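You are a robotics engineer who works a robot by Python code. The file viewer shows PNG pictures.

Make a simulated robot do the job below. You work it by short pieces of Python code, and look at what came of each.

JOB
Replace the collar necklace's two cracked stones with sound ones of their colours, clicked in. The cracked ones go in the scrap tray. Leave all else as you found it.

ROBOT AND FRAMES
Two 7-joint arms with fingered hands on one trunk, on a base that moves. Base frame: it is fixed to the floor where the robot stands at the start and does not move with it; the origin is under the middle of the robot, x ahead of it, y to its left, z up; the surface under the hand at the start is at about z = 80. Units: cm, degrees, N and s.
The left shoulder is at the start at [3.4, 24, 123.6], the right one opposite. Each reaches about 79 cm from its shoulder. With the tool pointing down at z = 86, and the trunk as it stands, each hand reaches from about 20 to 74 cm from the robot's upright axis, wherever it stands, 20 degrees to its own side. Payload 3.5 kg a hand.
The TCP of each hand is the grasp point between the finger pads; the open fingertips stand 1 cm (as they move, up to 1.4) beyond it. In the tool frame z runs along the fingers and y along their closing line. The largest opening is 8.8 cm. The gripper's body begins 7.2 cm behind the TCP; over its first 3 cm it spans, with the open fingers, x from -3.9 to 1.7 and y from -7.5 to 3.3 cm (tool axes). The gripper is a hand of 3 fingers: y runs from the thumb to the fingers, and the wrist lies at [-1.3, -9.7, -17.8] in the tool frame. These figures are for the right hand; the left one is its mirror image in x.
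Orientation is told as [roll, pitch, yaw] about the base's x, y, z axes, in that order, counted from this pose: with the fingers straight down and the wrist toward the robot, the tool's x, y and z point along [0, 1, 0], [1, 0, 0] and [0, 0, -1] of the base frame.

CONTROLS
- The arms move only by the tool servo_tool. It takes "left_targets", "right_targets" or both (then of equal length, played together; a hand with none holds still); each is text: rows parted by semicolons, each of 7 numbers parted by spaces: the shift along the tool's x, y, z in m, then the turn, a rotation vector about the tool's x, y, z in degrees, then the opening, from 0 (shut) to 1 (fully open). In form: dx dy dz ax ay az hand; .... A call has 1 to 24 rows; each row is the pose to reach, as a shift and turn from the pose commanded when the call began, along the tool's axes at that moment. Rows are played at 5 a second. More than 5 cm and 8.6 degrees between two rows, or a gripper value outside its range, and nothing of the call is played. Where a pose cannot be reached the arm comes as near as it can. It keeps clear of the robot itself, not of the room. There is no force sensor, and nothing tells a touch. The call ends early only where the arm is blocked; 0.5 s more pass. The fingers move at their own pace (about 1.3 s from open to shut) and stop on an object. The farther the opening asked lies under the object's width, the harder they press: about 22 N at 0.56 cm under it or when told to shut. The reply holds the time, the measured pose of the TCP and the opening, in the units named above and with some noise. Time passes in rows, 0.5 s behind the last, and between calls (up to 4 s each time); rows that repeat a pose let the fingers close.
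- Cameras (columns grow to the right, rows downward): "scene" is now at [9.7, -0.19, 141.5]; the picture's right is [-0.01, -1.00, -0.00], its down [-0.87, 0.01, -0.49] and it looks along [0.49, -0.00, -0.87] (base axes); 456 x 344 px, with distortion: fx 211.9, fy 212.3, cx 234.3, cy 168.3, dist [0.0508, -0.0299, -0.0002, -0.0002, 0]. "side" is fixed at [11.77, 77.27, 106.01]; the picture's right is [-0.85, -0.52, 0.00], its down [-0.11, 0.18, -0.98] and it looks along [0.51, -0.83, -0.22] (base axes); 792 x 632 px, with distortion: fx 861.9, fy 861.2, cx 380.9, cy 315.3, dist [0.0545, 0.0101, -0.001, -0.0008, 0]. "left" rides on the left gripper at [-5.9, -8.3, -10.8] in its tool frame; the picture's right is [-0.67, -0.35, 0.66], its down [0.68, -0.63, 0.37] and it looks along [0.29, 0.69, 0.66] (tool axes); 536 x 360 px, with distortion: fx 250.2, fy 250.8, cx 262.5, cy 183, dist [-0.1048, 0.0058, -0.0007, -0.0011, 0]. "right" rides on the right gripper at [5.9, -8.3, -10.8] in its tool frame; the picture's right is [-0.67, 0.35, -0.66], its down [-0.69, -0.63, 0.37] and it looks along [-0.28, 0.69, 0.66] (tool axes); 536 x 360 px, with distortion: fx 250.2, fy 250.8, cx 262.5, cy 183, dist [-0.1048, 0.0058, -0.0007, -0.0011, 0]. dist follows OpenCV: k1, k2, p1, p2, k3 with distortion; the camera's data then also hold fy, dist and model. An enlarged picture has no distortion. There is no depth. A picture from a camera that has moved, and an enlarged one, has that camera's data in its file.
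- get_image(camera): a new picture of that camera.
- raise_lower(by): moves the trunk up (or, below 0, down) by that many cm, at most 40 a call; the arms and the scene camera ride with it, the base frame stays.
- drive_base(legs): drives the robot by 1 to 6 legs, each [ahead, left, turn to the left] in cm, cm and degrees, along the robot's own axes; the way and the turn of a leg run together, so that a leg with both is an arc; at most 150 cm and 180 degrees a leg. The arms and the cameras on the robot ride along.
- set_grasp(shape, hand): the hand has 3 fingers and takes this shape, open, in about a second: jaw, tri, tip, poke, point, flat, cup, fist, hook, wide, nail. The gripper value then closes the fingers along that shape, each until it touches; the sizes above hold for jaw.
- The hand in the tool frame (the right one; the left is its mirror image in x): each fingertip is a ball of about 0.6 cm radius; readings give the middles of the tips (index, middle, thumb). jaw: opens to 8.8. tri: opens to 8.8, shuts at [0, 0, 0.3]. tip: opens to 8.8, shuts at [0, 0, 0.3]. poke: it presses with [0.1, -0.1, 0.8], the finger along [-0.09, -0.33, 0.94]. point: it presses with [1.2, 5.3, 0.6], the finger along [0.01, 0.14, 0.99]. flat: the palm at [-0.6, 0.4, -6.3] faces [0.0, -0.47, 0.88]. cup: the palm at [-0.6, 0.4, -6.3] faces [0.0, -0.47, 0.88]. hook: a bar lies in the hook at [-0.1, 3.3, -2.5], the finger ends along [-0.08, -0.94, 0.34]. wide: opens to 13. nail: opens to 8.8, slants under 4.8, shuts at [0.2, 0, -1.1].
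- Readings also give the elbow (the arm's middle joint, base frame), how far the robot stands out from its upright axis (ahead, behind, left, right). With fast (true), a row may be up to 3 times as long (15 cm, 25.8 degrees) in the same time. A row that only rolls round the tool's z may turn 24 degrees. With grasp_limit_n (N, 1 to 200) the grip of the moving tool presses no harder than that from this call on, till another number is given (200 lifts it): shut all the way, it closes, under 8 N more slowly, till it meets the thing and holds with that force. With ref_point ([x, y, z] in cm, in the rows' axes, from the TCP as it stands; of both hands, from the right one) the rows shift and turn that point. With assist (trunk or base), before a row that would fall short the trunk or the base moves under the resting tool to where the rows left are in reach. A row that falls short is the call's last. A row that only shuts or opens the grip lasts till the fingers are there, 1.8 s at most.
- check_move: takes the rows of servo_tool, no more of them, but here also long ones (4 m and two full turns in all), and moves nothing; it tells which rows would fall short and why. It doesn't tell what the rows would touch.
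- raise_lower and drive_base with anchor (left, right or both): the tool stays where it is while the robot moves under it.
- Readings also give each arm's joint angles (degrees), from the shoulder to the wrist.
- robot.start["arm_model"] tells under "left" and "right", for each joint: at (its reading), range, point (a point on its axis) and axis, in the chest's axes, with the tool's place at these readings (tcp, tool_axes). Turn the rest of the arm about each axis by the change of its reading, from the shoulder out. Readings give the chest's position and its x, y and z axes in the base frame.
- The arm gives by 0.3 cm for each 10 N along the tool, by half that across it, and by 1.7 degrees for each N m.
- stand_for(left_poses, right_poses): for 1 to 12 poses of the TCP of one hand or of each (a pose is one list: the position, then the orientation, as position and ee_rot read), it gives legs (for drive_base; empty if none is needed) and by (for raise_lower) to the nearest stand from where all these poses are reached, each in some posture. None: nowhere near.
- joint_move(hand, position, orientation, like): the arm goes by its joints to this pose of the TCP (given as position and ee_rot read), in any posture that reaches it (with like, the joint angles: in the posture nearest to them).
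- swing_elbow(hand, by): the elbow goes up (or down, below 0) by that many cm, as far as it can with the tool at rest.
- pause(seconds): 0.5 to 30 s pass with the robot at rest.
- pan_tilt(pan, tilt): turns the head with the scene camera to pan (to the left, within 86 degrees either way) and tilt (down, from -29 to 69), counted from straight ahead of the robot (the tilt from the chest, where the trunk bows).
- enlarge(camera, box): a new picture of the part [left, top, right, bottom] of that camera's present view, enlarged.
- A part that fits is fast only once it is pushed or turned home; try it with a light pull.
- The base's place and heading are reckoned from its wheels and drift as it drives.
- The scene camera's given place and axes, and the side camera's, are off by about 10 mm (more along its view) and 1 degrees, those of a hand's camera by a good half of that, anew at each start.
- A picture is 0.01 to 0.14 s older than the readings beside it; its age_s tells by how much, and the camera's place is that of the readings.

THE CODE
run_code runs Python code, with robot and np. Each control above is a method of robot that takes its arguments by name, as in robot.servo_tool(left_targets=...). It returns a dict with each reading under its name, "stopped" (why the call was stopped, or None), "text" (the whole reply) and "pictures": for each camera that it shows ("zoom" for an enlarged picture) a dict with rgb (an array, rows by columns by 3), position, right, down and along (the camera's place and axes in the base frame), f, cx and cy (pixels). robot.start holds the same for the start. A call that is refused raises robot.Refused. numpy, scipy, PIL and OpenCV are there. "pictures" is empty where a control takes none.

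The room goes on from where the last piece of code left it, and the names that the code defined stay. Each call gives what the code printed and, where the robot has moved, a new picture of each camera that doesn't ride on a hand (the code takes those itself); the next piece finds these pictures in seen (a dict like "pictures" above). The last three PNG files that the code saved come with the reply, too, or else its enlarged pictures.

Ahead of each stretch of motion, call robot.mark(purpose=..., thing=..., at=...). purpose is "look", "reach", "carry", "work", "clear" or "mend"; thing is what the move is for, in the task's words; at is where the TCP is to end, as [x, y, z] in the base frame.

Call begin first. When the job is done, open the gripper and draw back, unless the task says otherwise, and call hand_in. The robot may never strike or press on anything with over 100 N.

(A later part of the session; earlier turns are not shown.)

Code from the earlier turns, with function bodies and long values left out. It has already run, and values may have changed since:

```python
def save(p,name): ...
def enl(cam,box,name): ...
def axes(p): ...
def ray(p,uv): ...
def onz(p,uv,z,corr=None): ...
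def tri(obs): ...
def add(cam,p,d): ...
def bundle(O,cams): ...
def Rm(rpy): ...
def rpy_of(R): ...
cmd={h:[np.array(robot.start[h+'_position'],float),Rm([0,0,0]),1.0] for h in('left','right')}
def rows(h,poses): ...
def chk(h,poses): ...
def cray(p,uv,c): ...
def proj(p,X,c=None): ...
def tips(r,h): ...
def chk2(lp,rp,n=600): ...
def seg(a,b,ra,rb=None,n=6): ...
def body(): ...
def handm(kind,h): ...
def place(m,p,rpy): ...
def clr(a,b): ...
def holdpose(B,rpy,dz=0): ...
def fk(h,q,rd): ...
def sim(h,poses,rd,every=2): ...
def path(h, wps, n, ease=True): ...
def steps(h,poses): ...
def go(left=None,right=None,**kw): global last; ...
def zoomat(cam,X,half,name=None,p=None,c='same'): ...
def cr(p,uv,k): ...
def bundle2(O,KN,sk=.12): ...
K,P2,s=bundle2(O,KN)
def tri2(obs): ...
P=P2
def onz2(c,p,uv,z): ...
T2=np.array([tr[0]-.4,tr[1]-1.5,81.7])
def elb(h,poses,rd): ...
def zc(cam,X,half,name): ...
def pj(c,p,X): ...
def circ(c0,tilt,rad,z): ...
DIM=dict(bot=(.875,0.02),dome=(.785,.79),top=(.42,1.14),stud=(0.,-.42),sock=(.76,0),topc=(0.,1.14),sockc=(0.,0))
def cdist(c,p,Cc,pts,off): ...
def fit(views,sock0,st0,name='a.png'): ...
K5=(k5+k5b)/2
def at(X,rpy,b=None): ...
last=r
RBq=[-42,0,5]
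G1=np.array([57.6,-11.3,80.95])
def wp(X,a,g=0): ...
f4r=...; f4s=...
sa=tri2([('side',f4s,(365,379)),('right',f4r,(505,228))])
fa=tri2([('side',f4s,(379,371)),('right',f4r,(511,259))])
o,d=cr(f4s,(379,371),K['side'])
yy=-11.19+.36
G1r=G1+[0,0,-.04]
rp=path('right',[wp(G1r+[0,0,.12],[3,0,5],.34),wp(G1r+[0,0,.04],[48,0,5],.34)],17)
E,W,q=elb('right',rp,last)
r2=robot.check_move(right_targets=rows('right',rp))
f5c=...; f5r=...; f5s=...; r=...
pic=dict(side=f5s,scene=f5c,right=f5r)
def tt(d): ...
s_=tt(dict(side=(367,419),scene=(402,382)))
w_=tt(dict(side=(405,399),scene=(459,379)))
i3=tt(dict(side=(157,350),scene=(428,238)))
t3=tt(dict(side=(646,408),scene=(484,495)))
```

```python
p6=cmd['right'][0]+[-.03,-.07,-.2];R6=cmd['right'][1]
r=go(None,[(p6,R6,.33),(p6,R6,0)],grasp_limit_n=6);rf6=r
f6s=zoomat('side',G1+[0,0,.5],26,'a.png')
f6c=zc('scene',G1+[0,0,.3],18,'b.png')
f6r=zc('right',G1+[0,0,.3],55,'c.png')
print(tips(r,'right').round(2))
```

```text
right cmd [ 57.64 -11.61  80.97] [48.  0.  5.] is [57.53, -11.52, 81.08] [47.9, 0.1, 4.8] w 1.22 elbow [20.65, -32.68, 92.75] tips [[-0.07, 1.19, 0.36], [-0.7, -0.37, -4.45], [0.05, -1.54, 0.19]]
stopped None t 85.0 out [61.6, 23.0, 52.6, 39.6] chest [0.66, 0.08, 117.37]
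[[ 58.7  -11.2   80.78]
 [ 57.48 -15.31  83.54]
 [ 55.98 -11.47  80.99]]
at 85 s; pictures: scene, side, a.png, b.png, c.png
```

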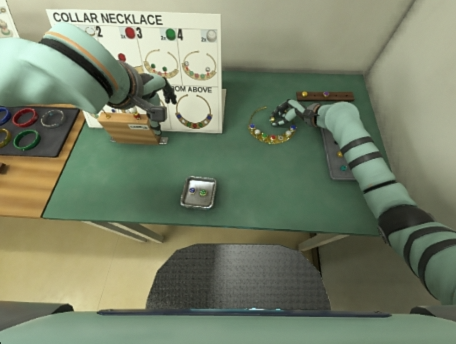

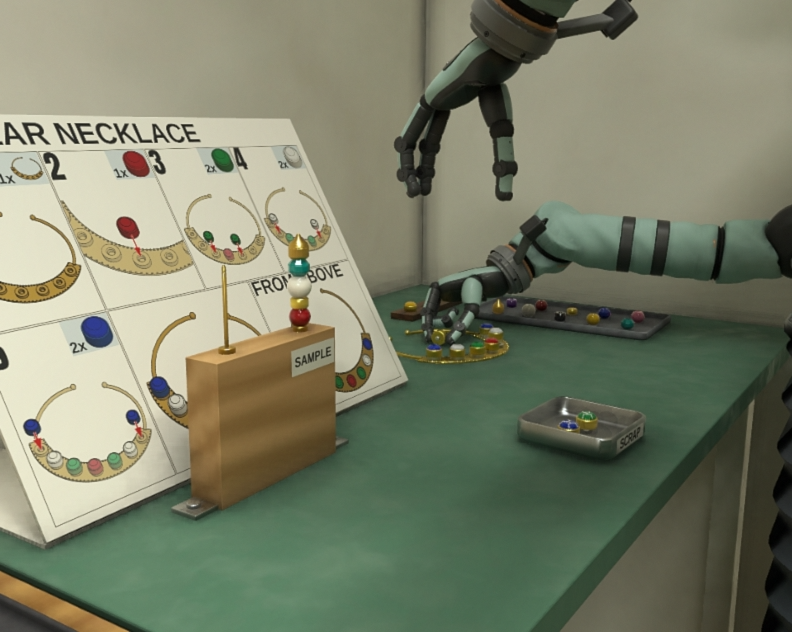

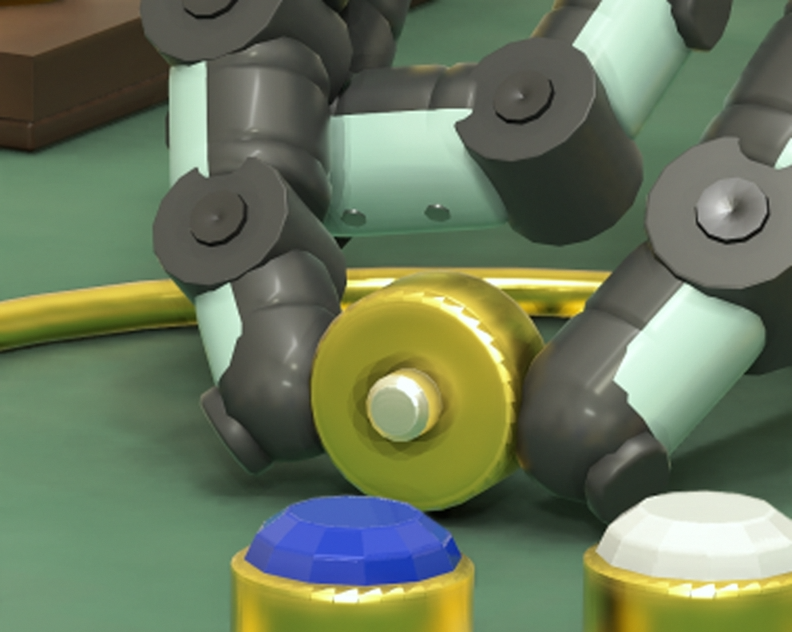

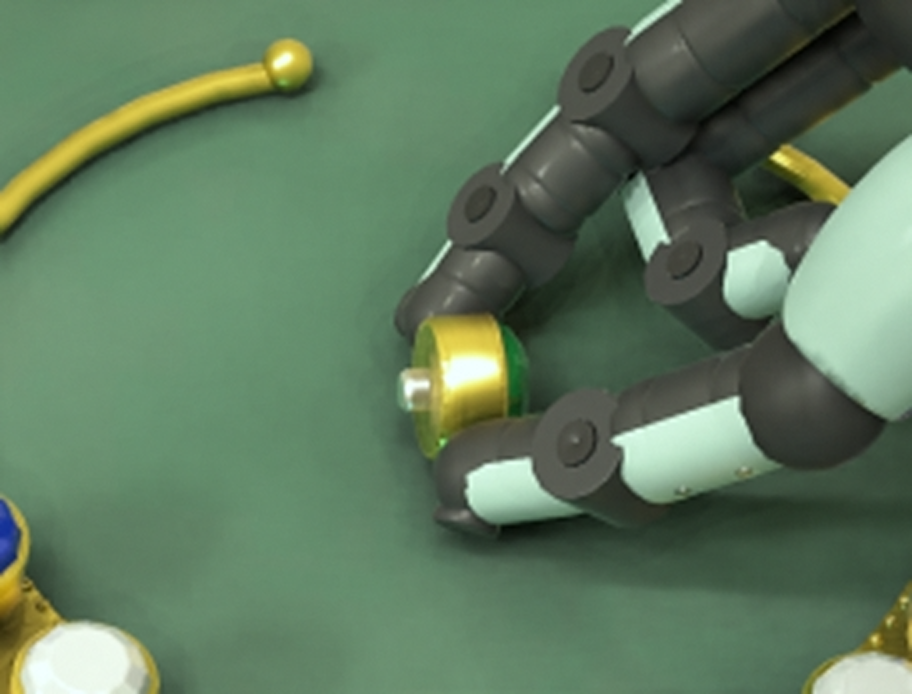

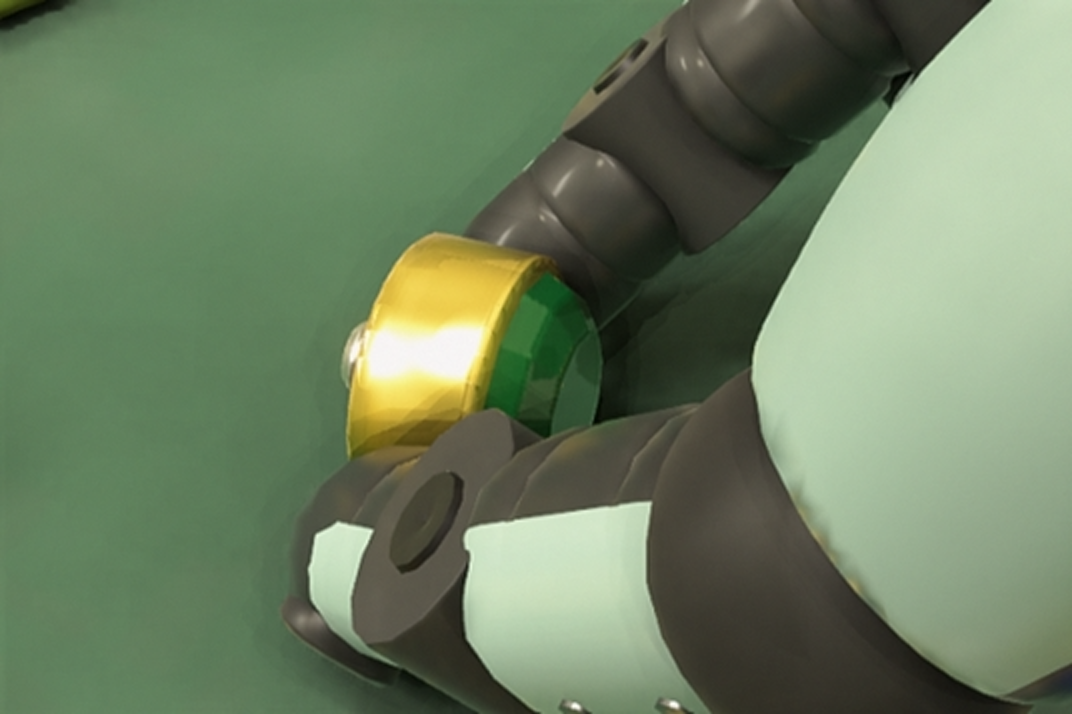

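```python
tb=np.array([0,-.15,.3]);RQ=[-42,0,15]
Gs=p6+R6@tb
rp=path('right',[wp(Gs+[0,0,1.2],[47,0,5]),wp([56,-11.8,82.7],[3,0,9]),wp([53.3,-12.6,83.0],[-36,0,14]),wp(K5+[0,0,1.9],RQ)],23)
print(steps('right',rp));E,W,q=elb('right',rp,last);print(E[-1].round(1),E[:,2].min(),E[:,1].min())
r2=robot.check_move(right_targets=rows('right',rp));print(r2['text'][:150])
if r2['text'].startswith('every') and steps('right',rp)[1]<8.5 and E[:,1].min()>-35.5:
    robot.mark(purpose='carry',thing='sound green stone',at=[float(v) for v in rp[-1][0].round(1)])
    r=go(None,rp);rf7=r
    f7s=zoomat('side',K5+[0,0,1],26,'a.png')
    f7r=zc('right',K5+[0,0,1.2],55,'b.png')
    f7l=zc('left',K5+[0,0,1.2],28,'c.png')
    print(tips(r,'right').round(2))
```

```text
(np.float64(0.9), np.float64(6.7))
[ 23.4 -29.3  93.4] 92.9733668818883 -33.58044099616719
every row is in reach
right fingertips at the last pose, as now bent (base frame): [[51.8, -13.0, 82.7], [49.8, -10.8, 86.7], [49.3, -13.7, 82.7]]
right cmd [ 50.72 -13.16  82.84] [-42.   0.  15.] is [50.74, -13.06, 82.94] [-42.0, 0.1, 14.7] w 1.15 elbow [23.58, -29.26, 93.24] tips [[0.13, 1.06, 0.4], [-0.74, -0.28, -4.47], [0.05, -1.54, 0.19]]
stopped None t 90.8 out [53.6, 23.0, 52.6, 36.0] chest [0.67, 0.17, 117.55]
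[[ 51.81 -12.96  82.55]
 [ 49.86 -10.77  86.76]
 [ 49.27 -13.54  82.77]]
at 91 s; pictures: scene, side, a.png, b.png, c.png
```

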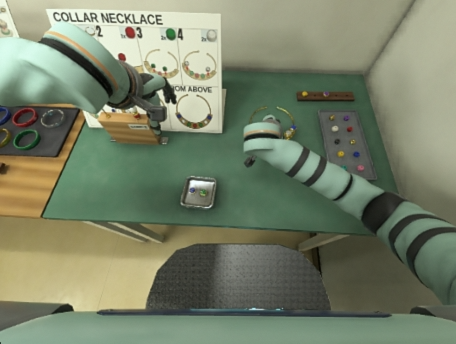

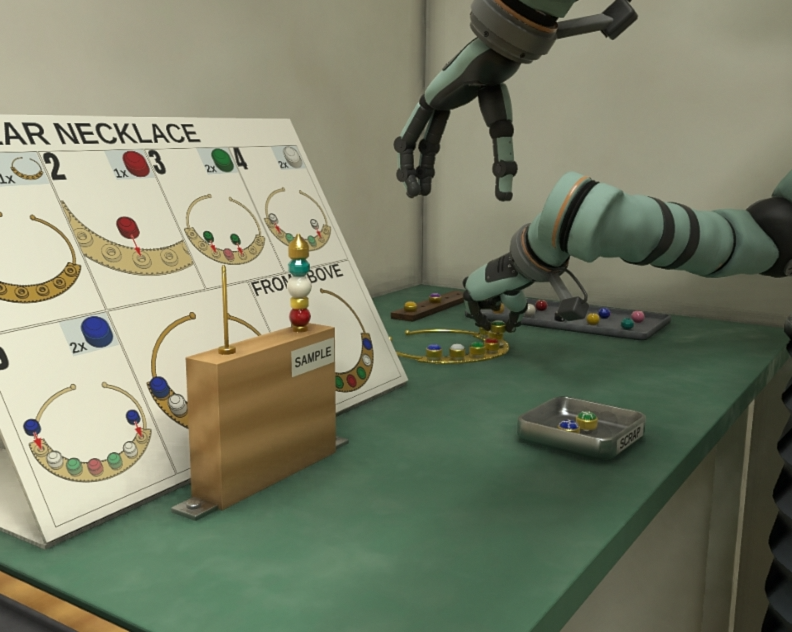

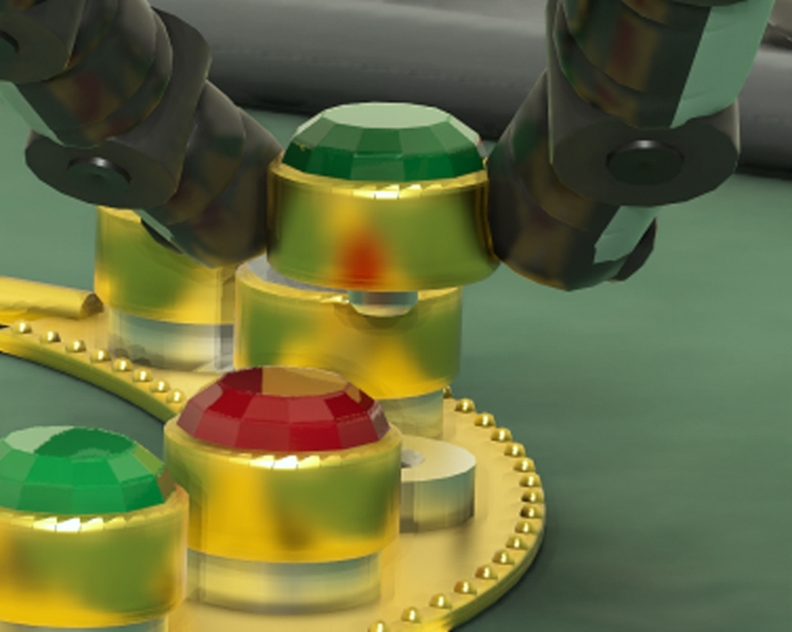

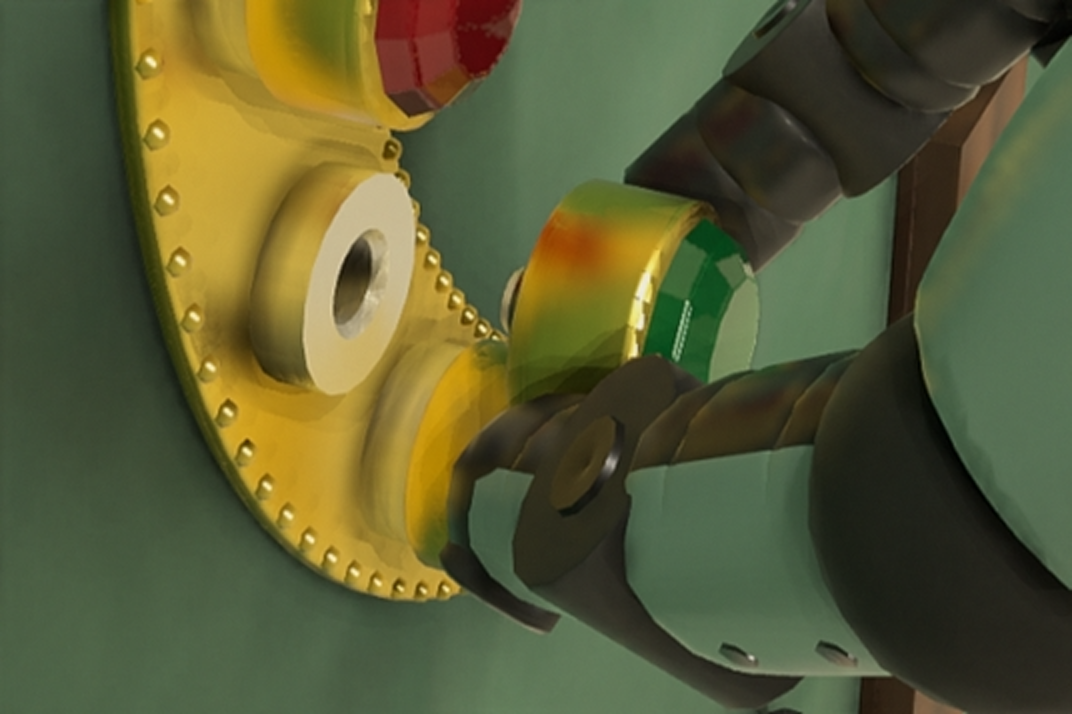

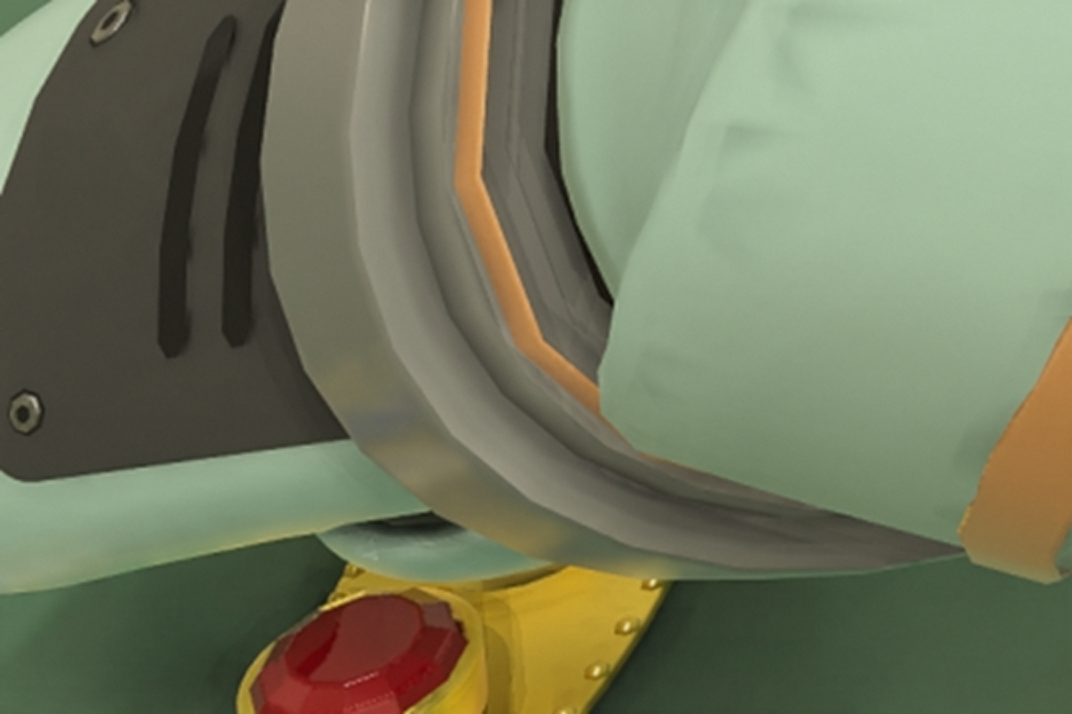

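```python
DIM['stud']=(0.,-.35)
V=[('side',f7s,dict(sock=[(476,463),(440,480),(402,484),(430,439),(402,436),(462,448)],bot=[(270,266),(310,285),(350,290),(420,290),(470,281),(497,265)],dome=[(282,161),(320,178),(380,184),(440,179),(484,160)],top=[(327,116),(382,103),(438,116),(382,131)],stud=[(384,311)])),
('right',f7r,dict(sock=[(302,335),(306,365),(330,393),(365,375),(395,330),(413,270),(415,215),(390,174),(355,192),(325,240)],bot=[(510,370),(512,330),(525,270),(548,218),(575,187)],dome=[(647,350),(655,300),(678,248),(703,222)],top=[(708,375),(712,335),(730,298),(752,277),(760,305),(752,365)]))]
x,dl=fit(V,K5,K5+[-.05,.1,1.5],'fit.png')
```

```text
cost 25.5 stone bottom [ 50.3  -12.79  82.24] tilt [-0.4  0.5] socket [ 50.48 -13.18  80.59] stud-socket [-0.18  0.39  1.23] offs [ 0.05 -0.11  0.04 -0.1 ]
at 91 s; pictures: fit.png
```

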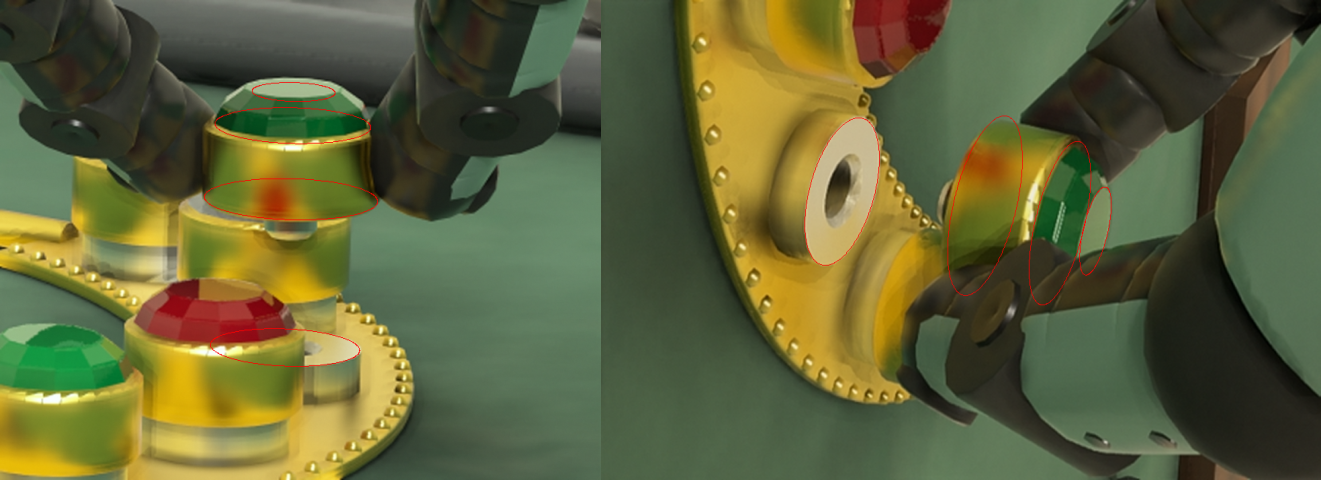

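View /workdir/runs/start0/fit.png

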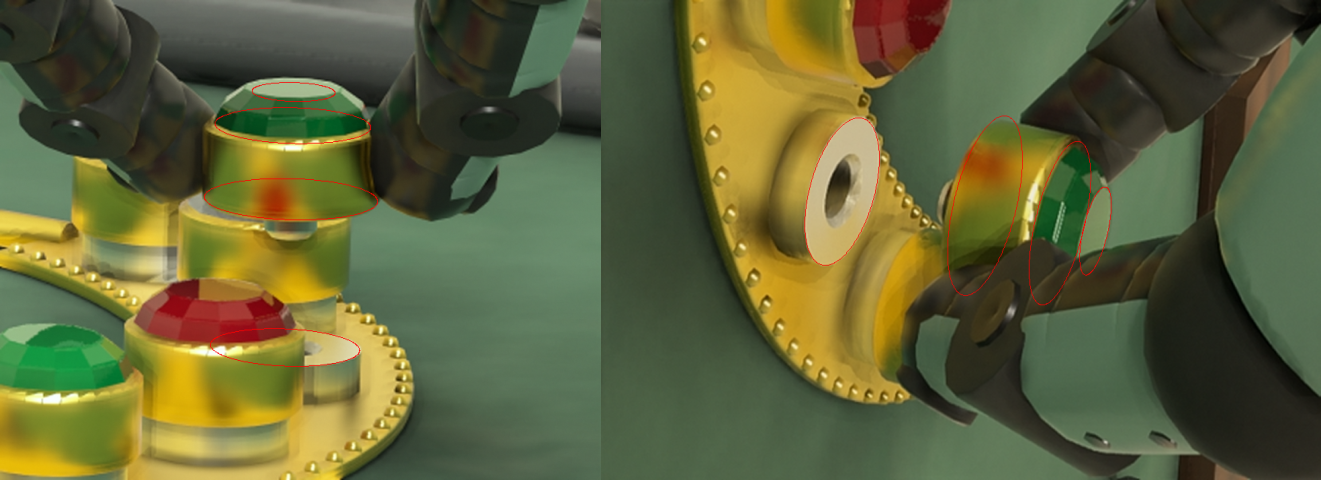

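```python
RQm=cmd['right'][1];pa=cmd['right'][0]+[.16,-.37,-1.03]
r=go(None,[(pa+[-.05,.12,.7],RQm,0),(pa+[0,0,.3],RQm,0),(pa,RQm,0)]);rf8=r
f8s=zoomat('side',K5+[0,0,.7],26,'a.png')
f8r=zc('right',K5+[0,0,.6],45,'b.png')
print(tips(r,'right').round(2))
```

```text
right cmd [ 50.88 -13.53  81.81] [-42.   0.  15.] is [50.91, -13.45, 81.9] [-42.1, 0.1, 15.1] w 1.15 elbow [23.43, -29.92, 93.54] tips [[0.13, 1.06, 0.4], [-0.74, -0.28, -4.47], [0.05, -1.54, 0.19]]
stopped None t 91.8 out [53.8, 23.0, 52.6, 36.6] chest [0.66, 0.16, 117.55]
[[ 51.98 -13.34  81.51]
 [ 50.01 -11.16  85.71]
 [ 49.45 -13.94  81.73]]
at 92 s; pictures: scene, side, a.png, b.png
```

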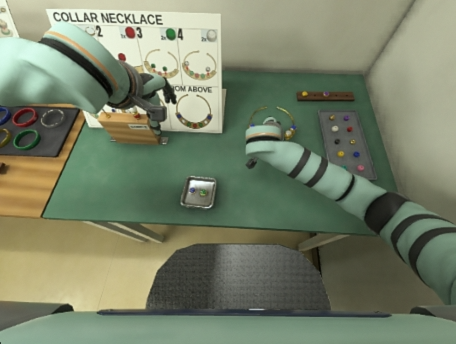

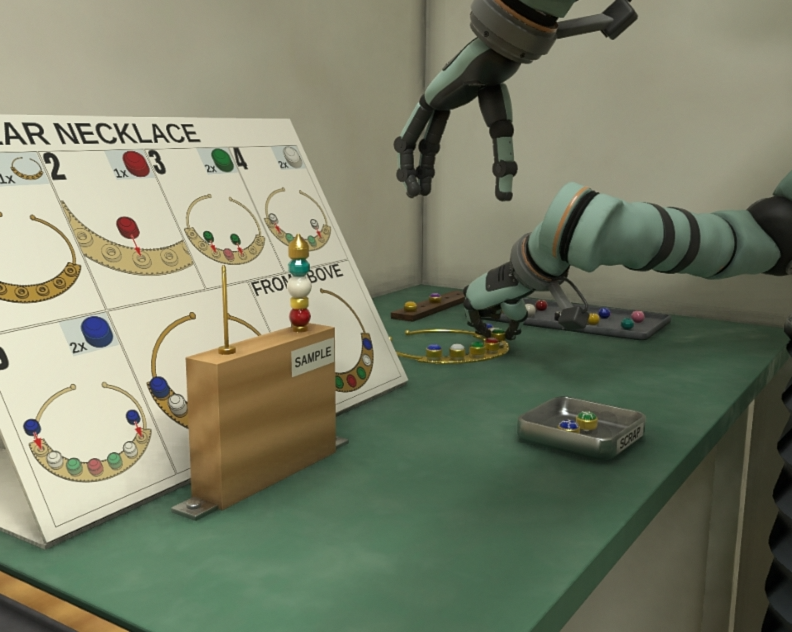

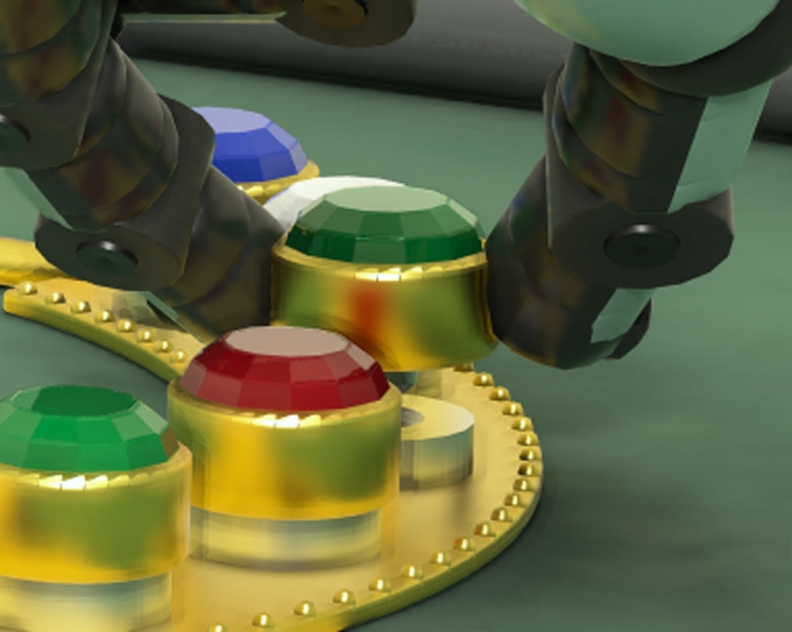

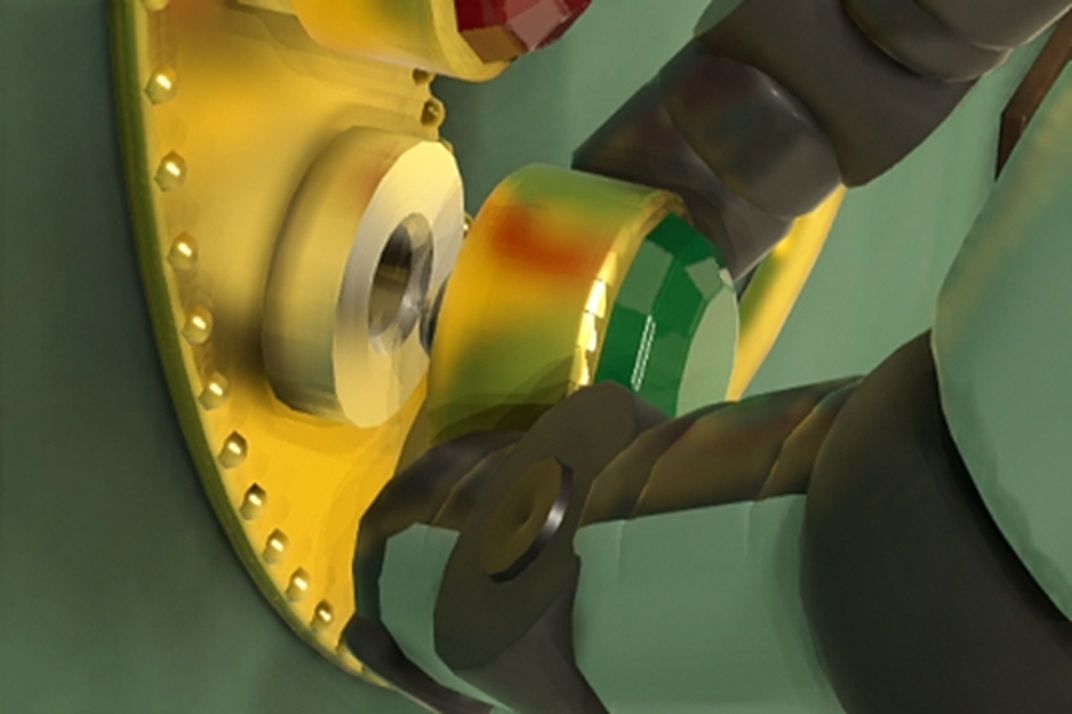

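```python
V=[('side',f8s,dict(sock=[(474,421),(440,438),(402,442),(430,398),(402,394),(460,406)],bot=[(420,371),(450,367),(475,360),(495,345)],dome=[(285,243),(320,259),(380,266),(440,261),(482,243)],top=[(330,199),(385,186),(440,199),(385,213)])),
('right',f8r,dict(sock=[(334,370),(338,405),(362,427),(395,412),(463,215),(460,170),(437,141),(400,160),(365,215),(343,285)],bot=[(427,420),(428,375),(440,300),(468,230),(500,182)],dome=[(594,380),(603,320),(630,250),(665,211)],top=[(676,410),(682,365),(703,312),(728,283),(739,320),(730,395)]))]
x,dl=fit(V,K5,K5+[0,0,.55],'fit.png')
print(x[:3]-x[8:11])
# lateral offset seen by each camera, straight from the fitted centres
for c,p,F in V:
    v=x[8:11]-p['position'];v[2]=0;v/=np.linalg.norm(v);print(c,'view dir',v.round(2),'lateral',round(float(np.cross(v,x[:3]-x[8:11])[2]),3))
```

```text
cost 14.9 stone bottom [ 50.34 -13.08  81.26] tilt [ 0.1 -1. ] socket [ 50.36 -13.07  80.66] stud-socket [-0.01 -0.01  0.18] offs [-0.02 -0.09 -0.05 -0.1 ]
[-0.01702476 -0.01428511  0.6027974 ]
side view dir [ 0.39 -0.92  0.  ] lateral -0.021
right view dir [ 0.77 -0.63  0.  ] lateral -0.022
at 92 s; pictures: fit.png
```

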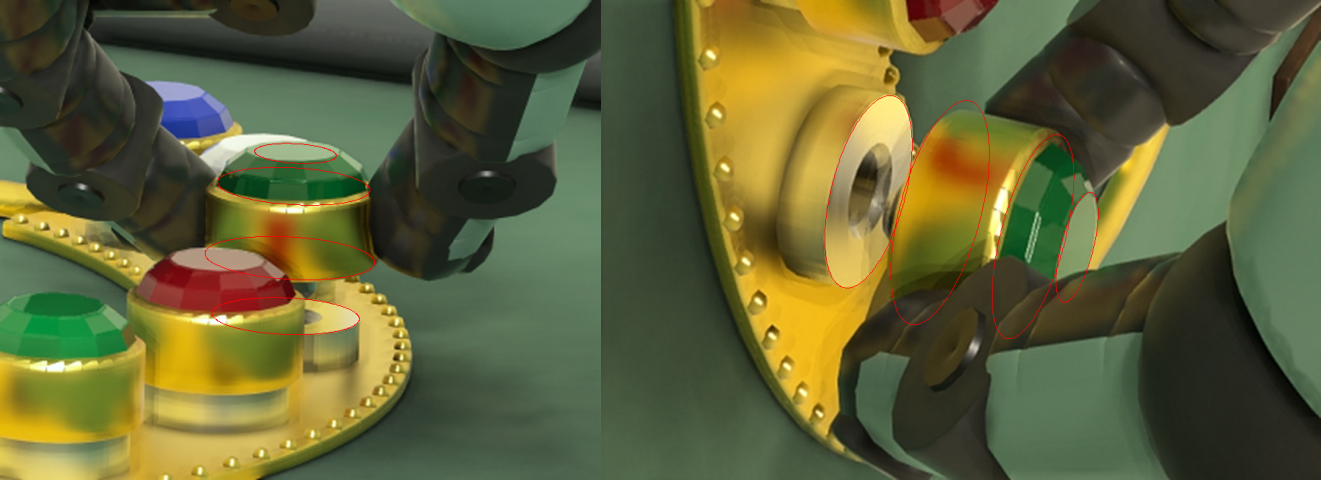

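```python
robot.mark(purpose='work',thing='sound green stone (click it in)',at=[float(v) for v in (pa-[0,0,.65]).round(1)])
r=go(None,[(pa-[0,0,dz],RQm,0) for dz in(.25,.48)])
a=zoomat('side',K5+[0,0,.7],26,'a.png')
b=zc('right',K5+[0,0,.6],45,'b.png')
```

```text
right cmd [ 50.88 -13.53  81.33] [-42.   0.  15.] is [50.85, -13.45, 81.65] [-42.1, 0.1, 15.1] w 1.15 elbow [23.43, -29.92, 93.54] tips [[0.13, 1.06, 0.4], [-0.74, -0.28, -4.47], [0.05, -1.54, 0.19]]
stopped None t 92.4 out [53.8, 23.0, 52.6, 36.6] chest [0.66, 0.17, 117.55]
at 92 s; pictures: scene, side, a.png, b.png
```

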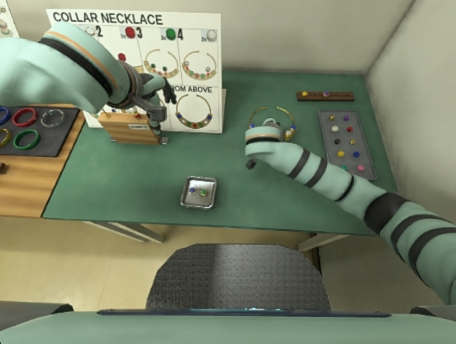

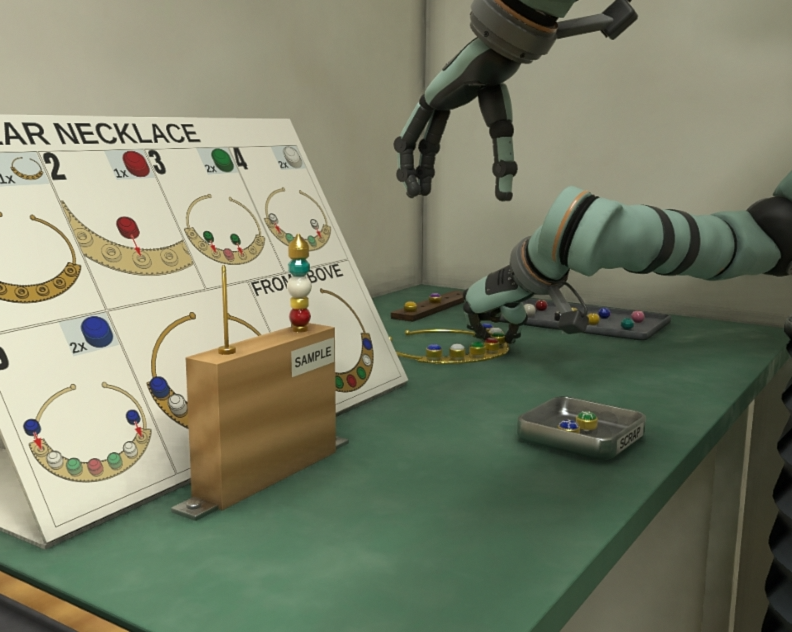

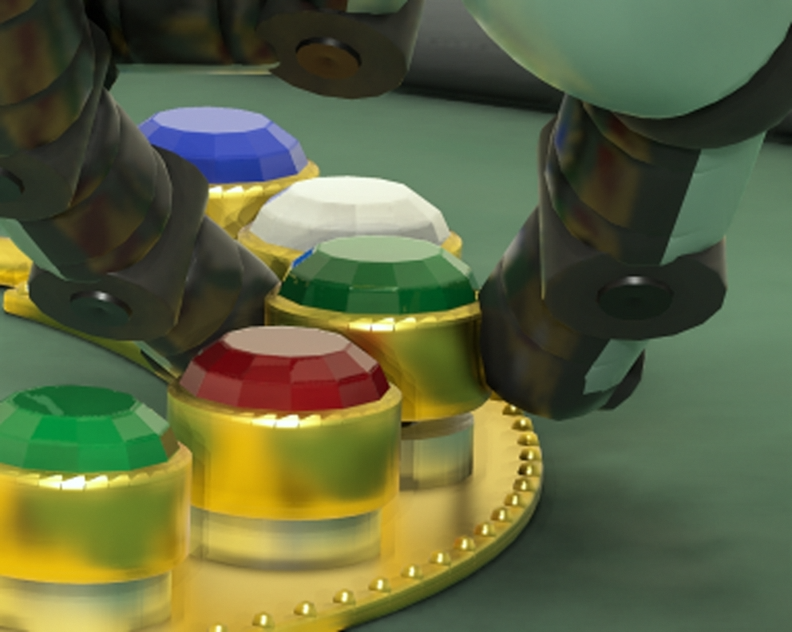

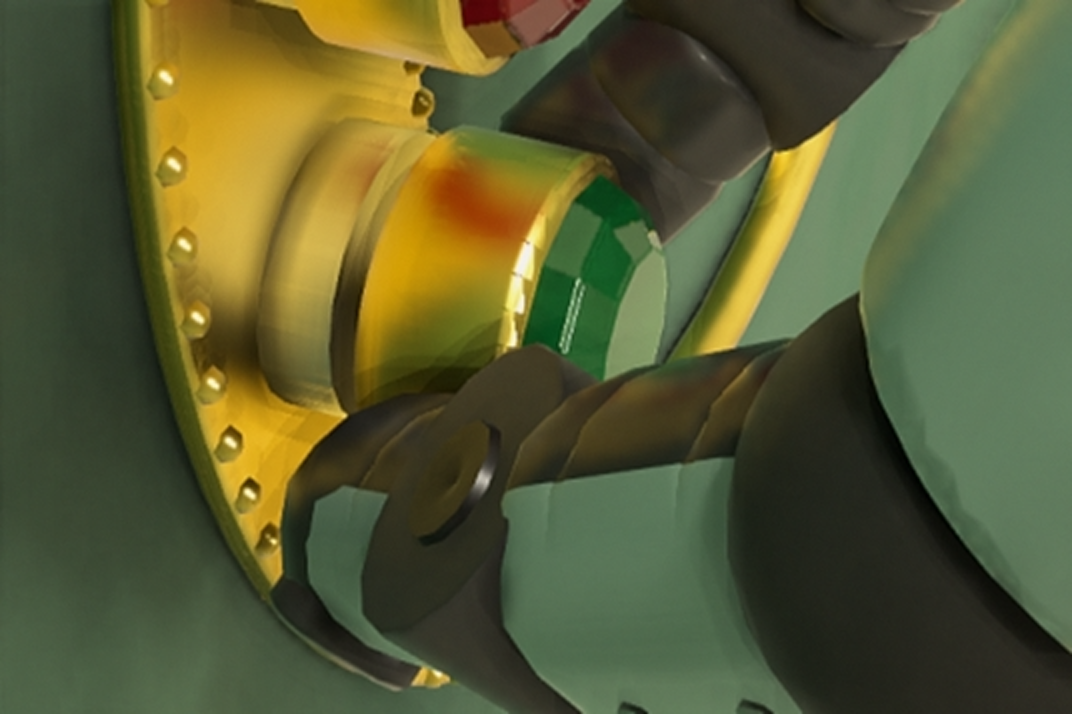

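```python
r=go(None,[(pa-[0,0,dz],RQm,0) for dz in(.65,.85,1.05)],grasp_limit_n=14)
a=zoomat('side',K5+[0,0,.7],26,'a.png')
b=zc('right',K5+[0,0,.6],45,'b.png')
```

```text
right cmd [ 50.88 -13.53  80.76] [-42.   0.  15.] is [50.87, -13.51, 81.21] [-42.2, 0.0, 15.1] w 1.11 elbow [23.46, -29.78, 93.46] tips [[0.11, 1.08, 0.4], [-0.67, -0.18, -4.89], [-0.03, -1.43, 0.15]]
stopped None t 93.6 out [53.5, 23.0, 52.6, 36.5] chest [0.55, 0.15, 117.47]
at 94 s; pictures: scene, side, a.png, b.png
```

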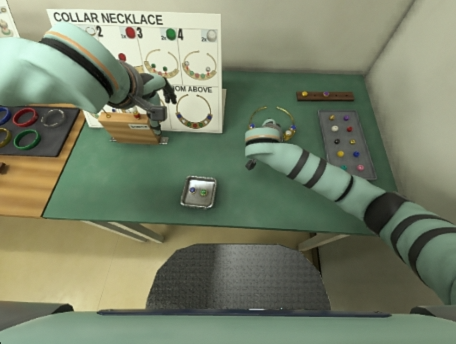

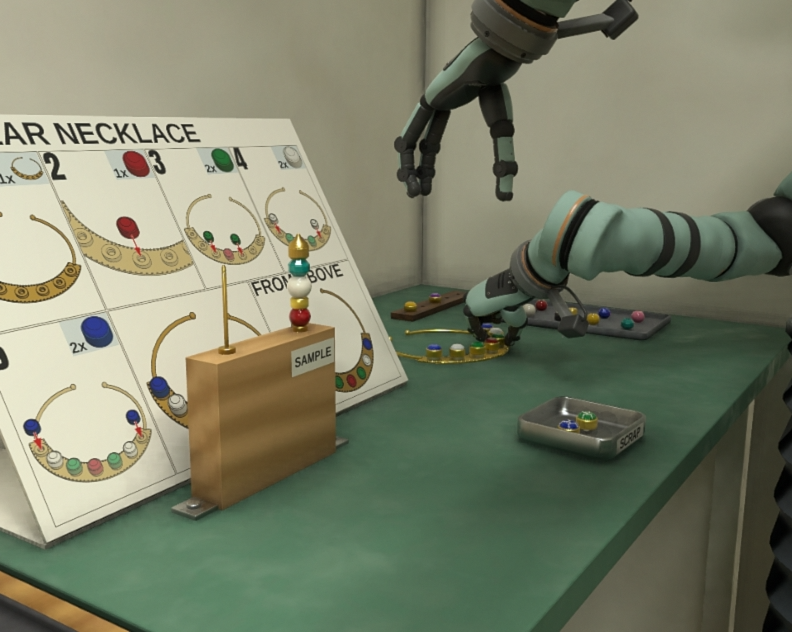

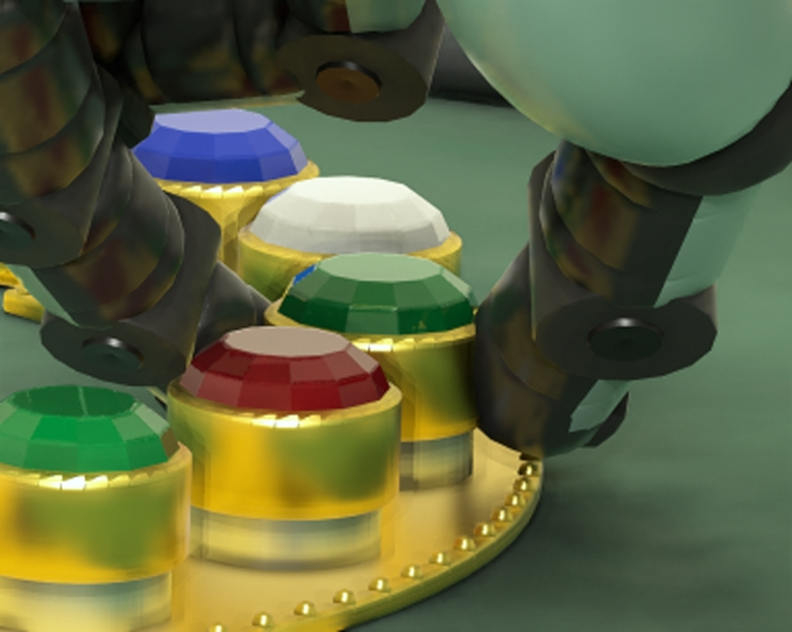

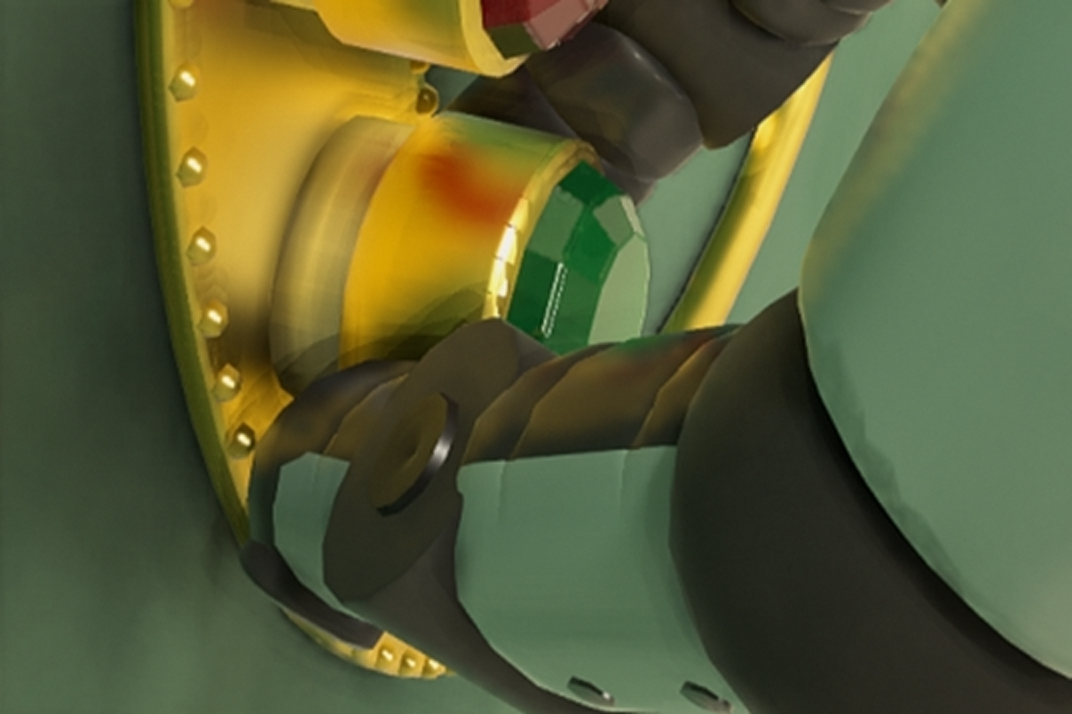

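```python
robot.mark(purpose='work',thing='sound green stone (light pull test)',at=[float(v) for v in (pa-[0,0,.2]).round(1)])
r=go(None,[(pa-[0,0,dz],RQm,0) for dz in(.75,.45,.2)])
a=zoomat('side',K5+[0,0,.7],26,'a.png')
b=zc('right',K5+[0,0,.8],55,'b.png')
```

```text
right cmd [ 50.88 -13.53  81.61] [-42.   0.  15.] is [50.91, -13.44, 81.7] [-41.9, 0.2, 15.1] w 1.07 elbow [23.32, -29.81, 93.6] tips [[-0.01, 1.11, 0.4], [-0.71, -0.25, -5.0], [0.1, -1.51, 0.3]]
stopped None t 94.6 out [53.5, 23.0, 52.6, 36.5] chest [0.72, 0.07, 117.47]
at 95 s; pictures: scene, side, a.png, b.png
```

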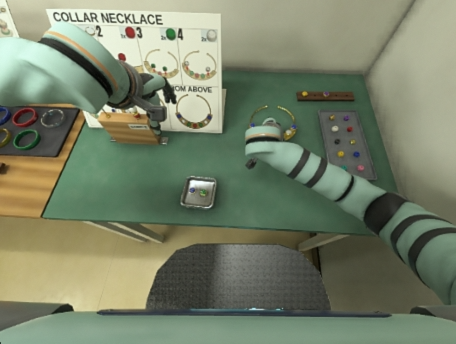

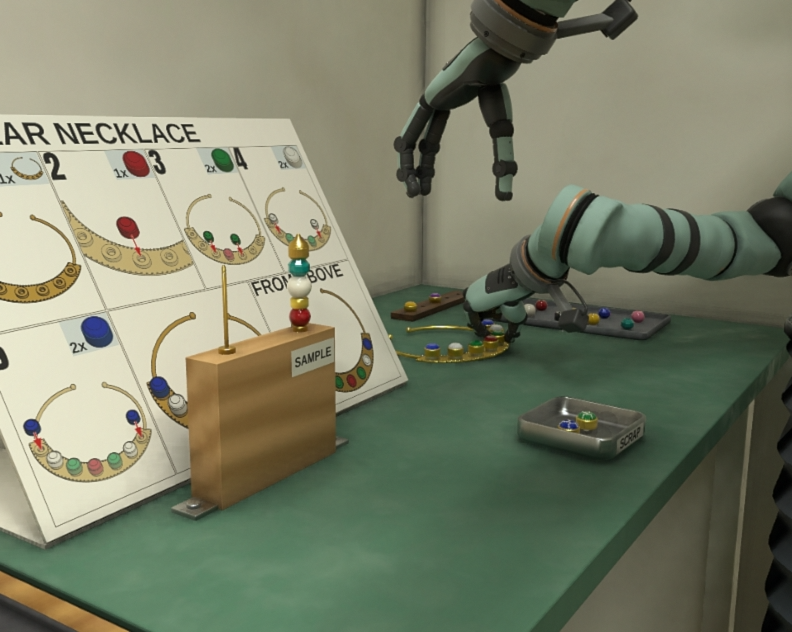

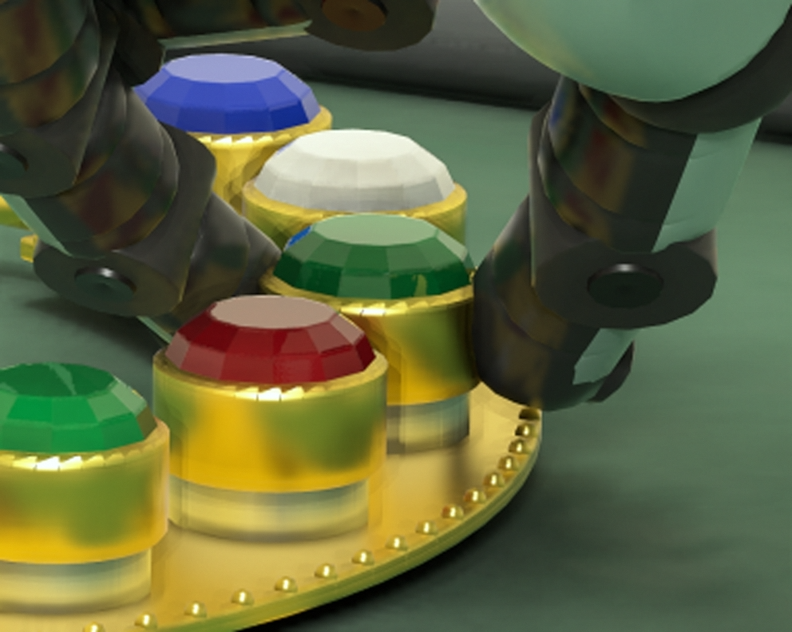

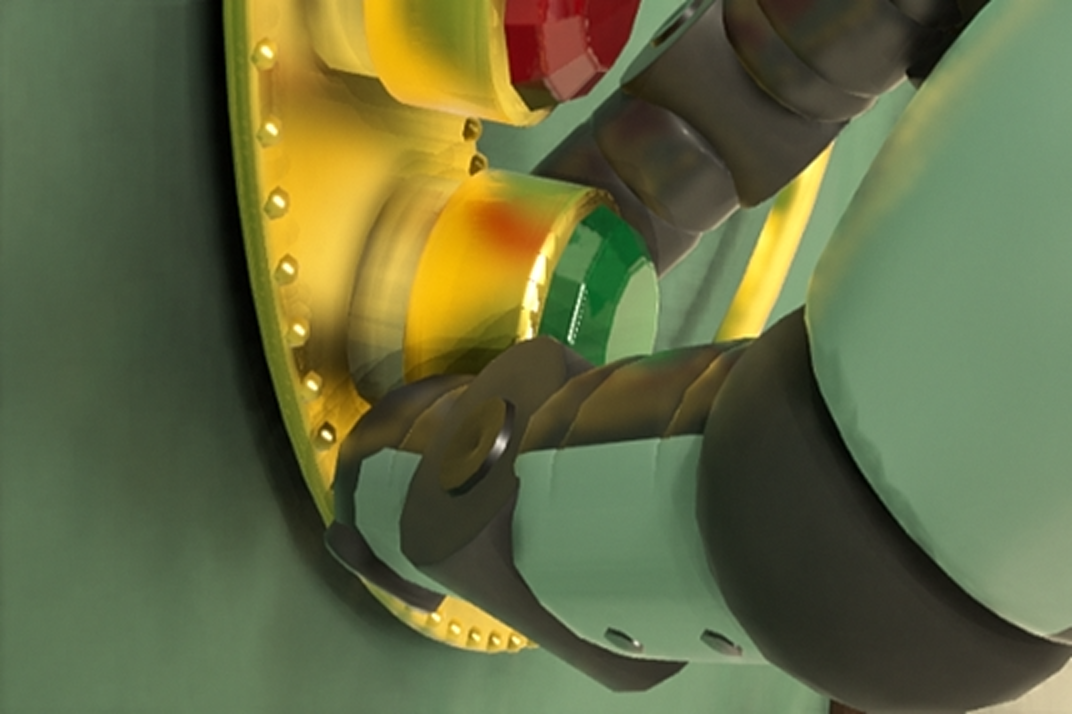

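```python
pdn=pa-[0,0,.58]
END=np.array([47,-13,95.])
robot.mark(purpose='clear',thing='collar necklace',at=[float(v) for v in END])
r=go(None,[(pa-[0,0,.4],RQm,0),(pdn,RQm,0),(pdn,RQm,.35)])
rp=path('right',[(pdn+[0,0,3],RQm,.37),(END,Rm([-22,0,8]),1)],10)
E,W,q=elb('right',rp,last);print(steps('right',rp),E[-1].round(1),E[:,1].min(),E[:,2].min(),W[-1].round(1))
r2=robot.check_move(right_targets=rows('right',rp));print(r2['text'][:120])
if r['right_width']>2.1 and r2['text'].startswith('every') and E[:,1].min()>-35.5:
    r=go(None,rp)
    a=zoomat('side',P['S3']+[2,0,-.5],62,'a.png')
    b=zc('right',P['S4']+[3,0,-1],130,'b.png')
    c=zoomat('scene',T2,25,'c.png',c=None)
```

```text
right cmd [ 50.88 -13.53  81.23] [-42.   0.  15.] is [50.86, -13.5, 81.29] [-41.9, 0.2, 15.1] w 2.93 elbow [23.17, -30.1, 93.5] tips [[0.08, 2.1, 0.37], [-0.72, -0.42, -4.03], [-0.07, -2.24, 0.35]]
stopped None t 96.3 out [54.3, 23.0, 52.6, 36.6] chest [0.71, 0.07, 117.47]
(np.float64(1.95), np.float64(4.3)) [ 21.3 -22.1  91.6] -29.660182836376705 91.55300989219944 [ 36.6  -8.9 112. ]
every row is in reach
right fingertips at the last pose, as now bent (base frame): [[49.1, -12.8, 94.8], [46.5, -12.1, 9
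right cmd [ 47. -13.  95.] [-22.   0.   8.] is [47.03, -12.89, 95.17] [-21.8, 0.2, 7.8] w 8.29 elbow [21.18, -22.22, 91.66] tips [[0.1, 5.0, 0.15], [-0.67, -0.34, -3.96], [0.1, -5.01, 0.1]]
stopped None t 98.8 out [52.7, 23.0, 52.6, 30.0] chest [0.68, 0.1, 117.5]
at 99 s; pictures: scene, side, a.png, b.png, c.png
```

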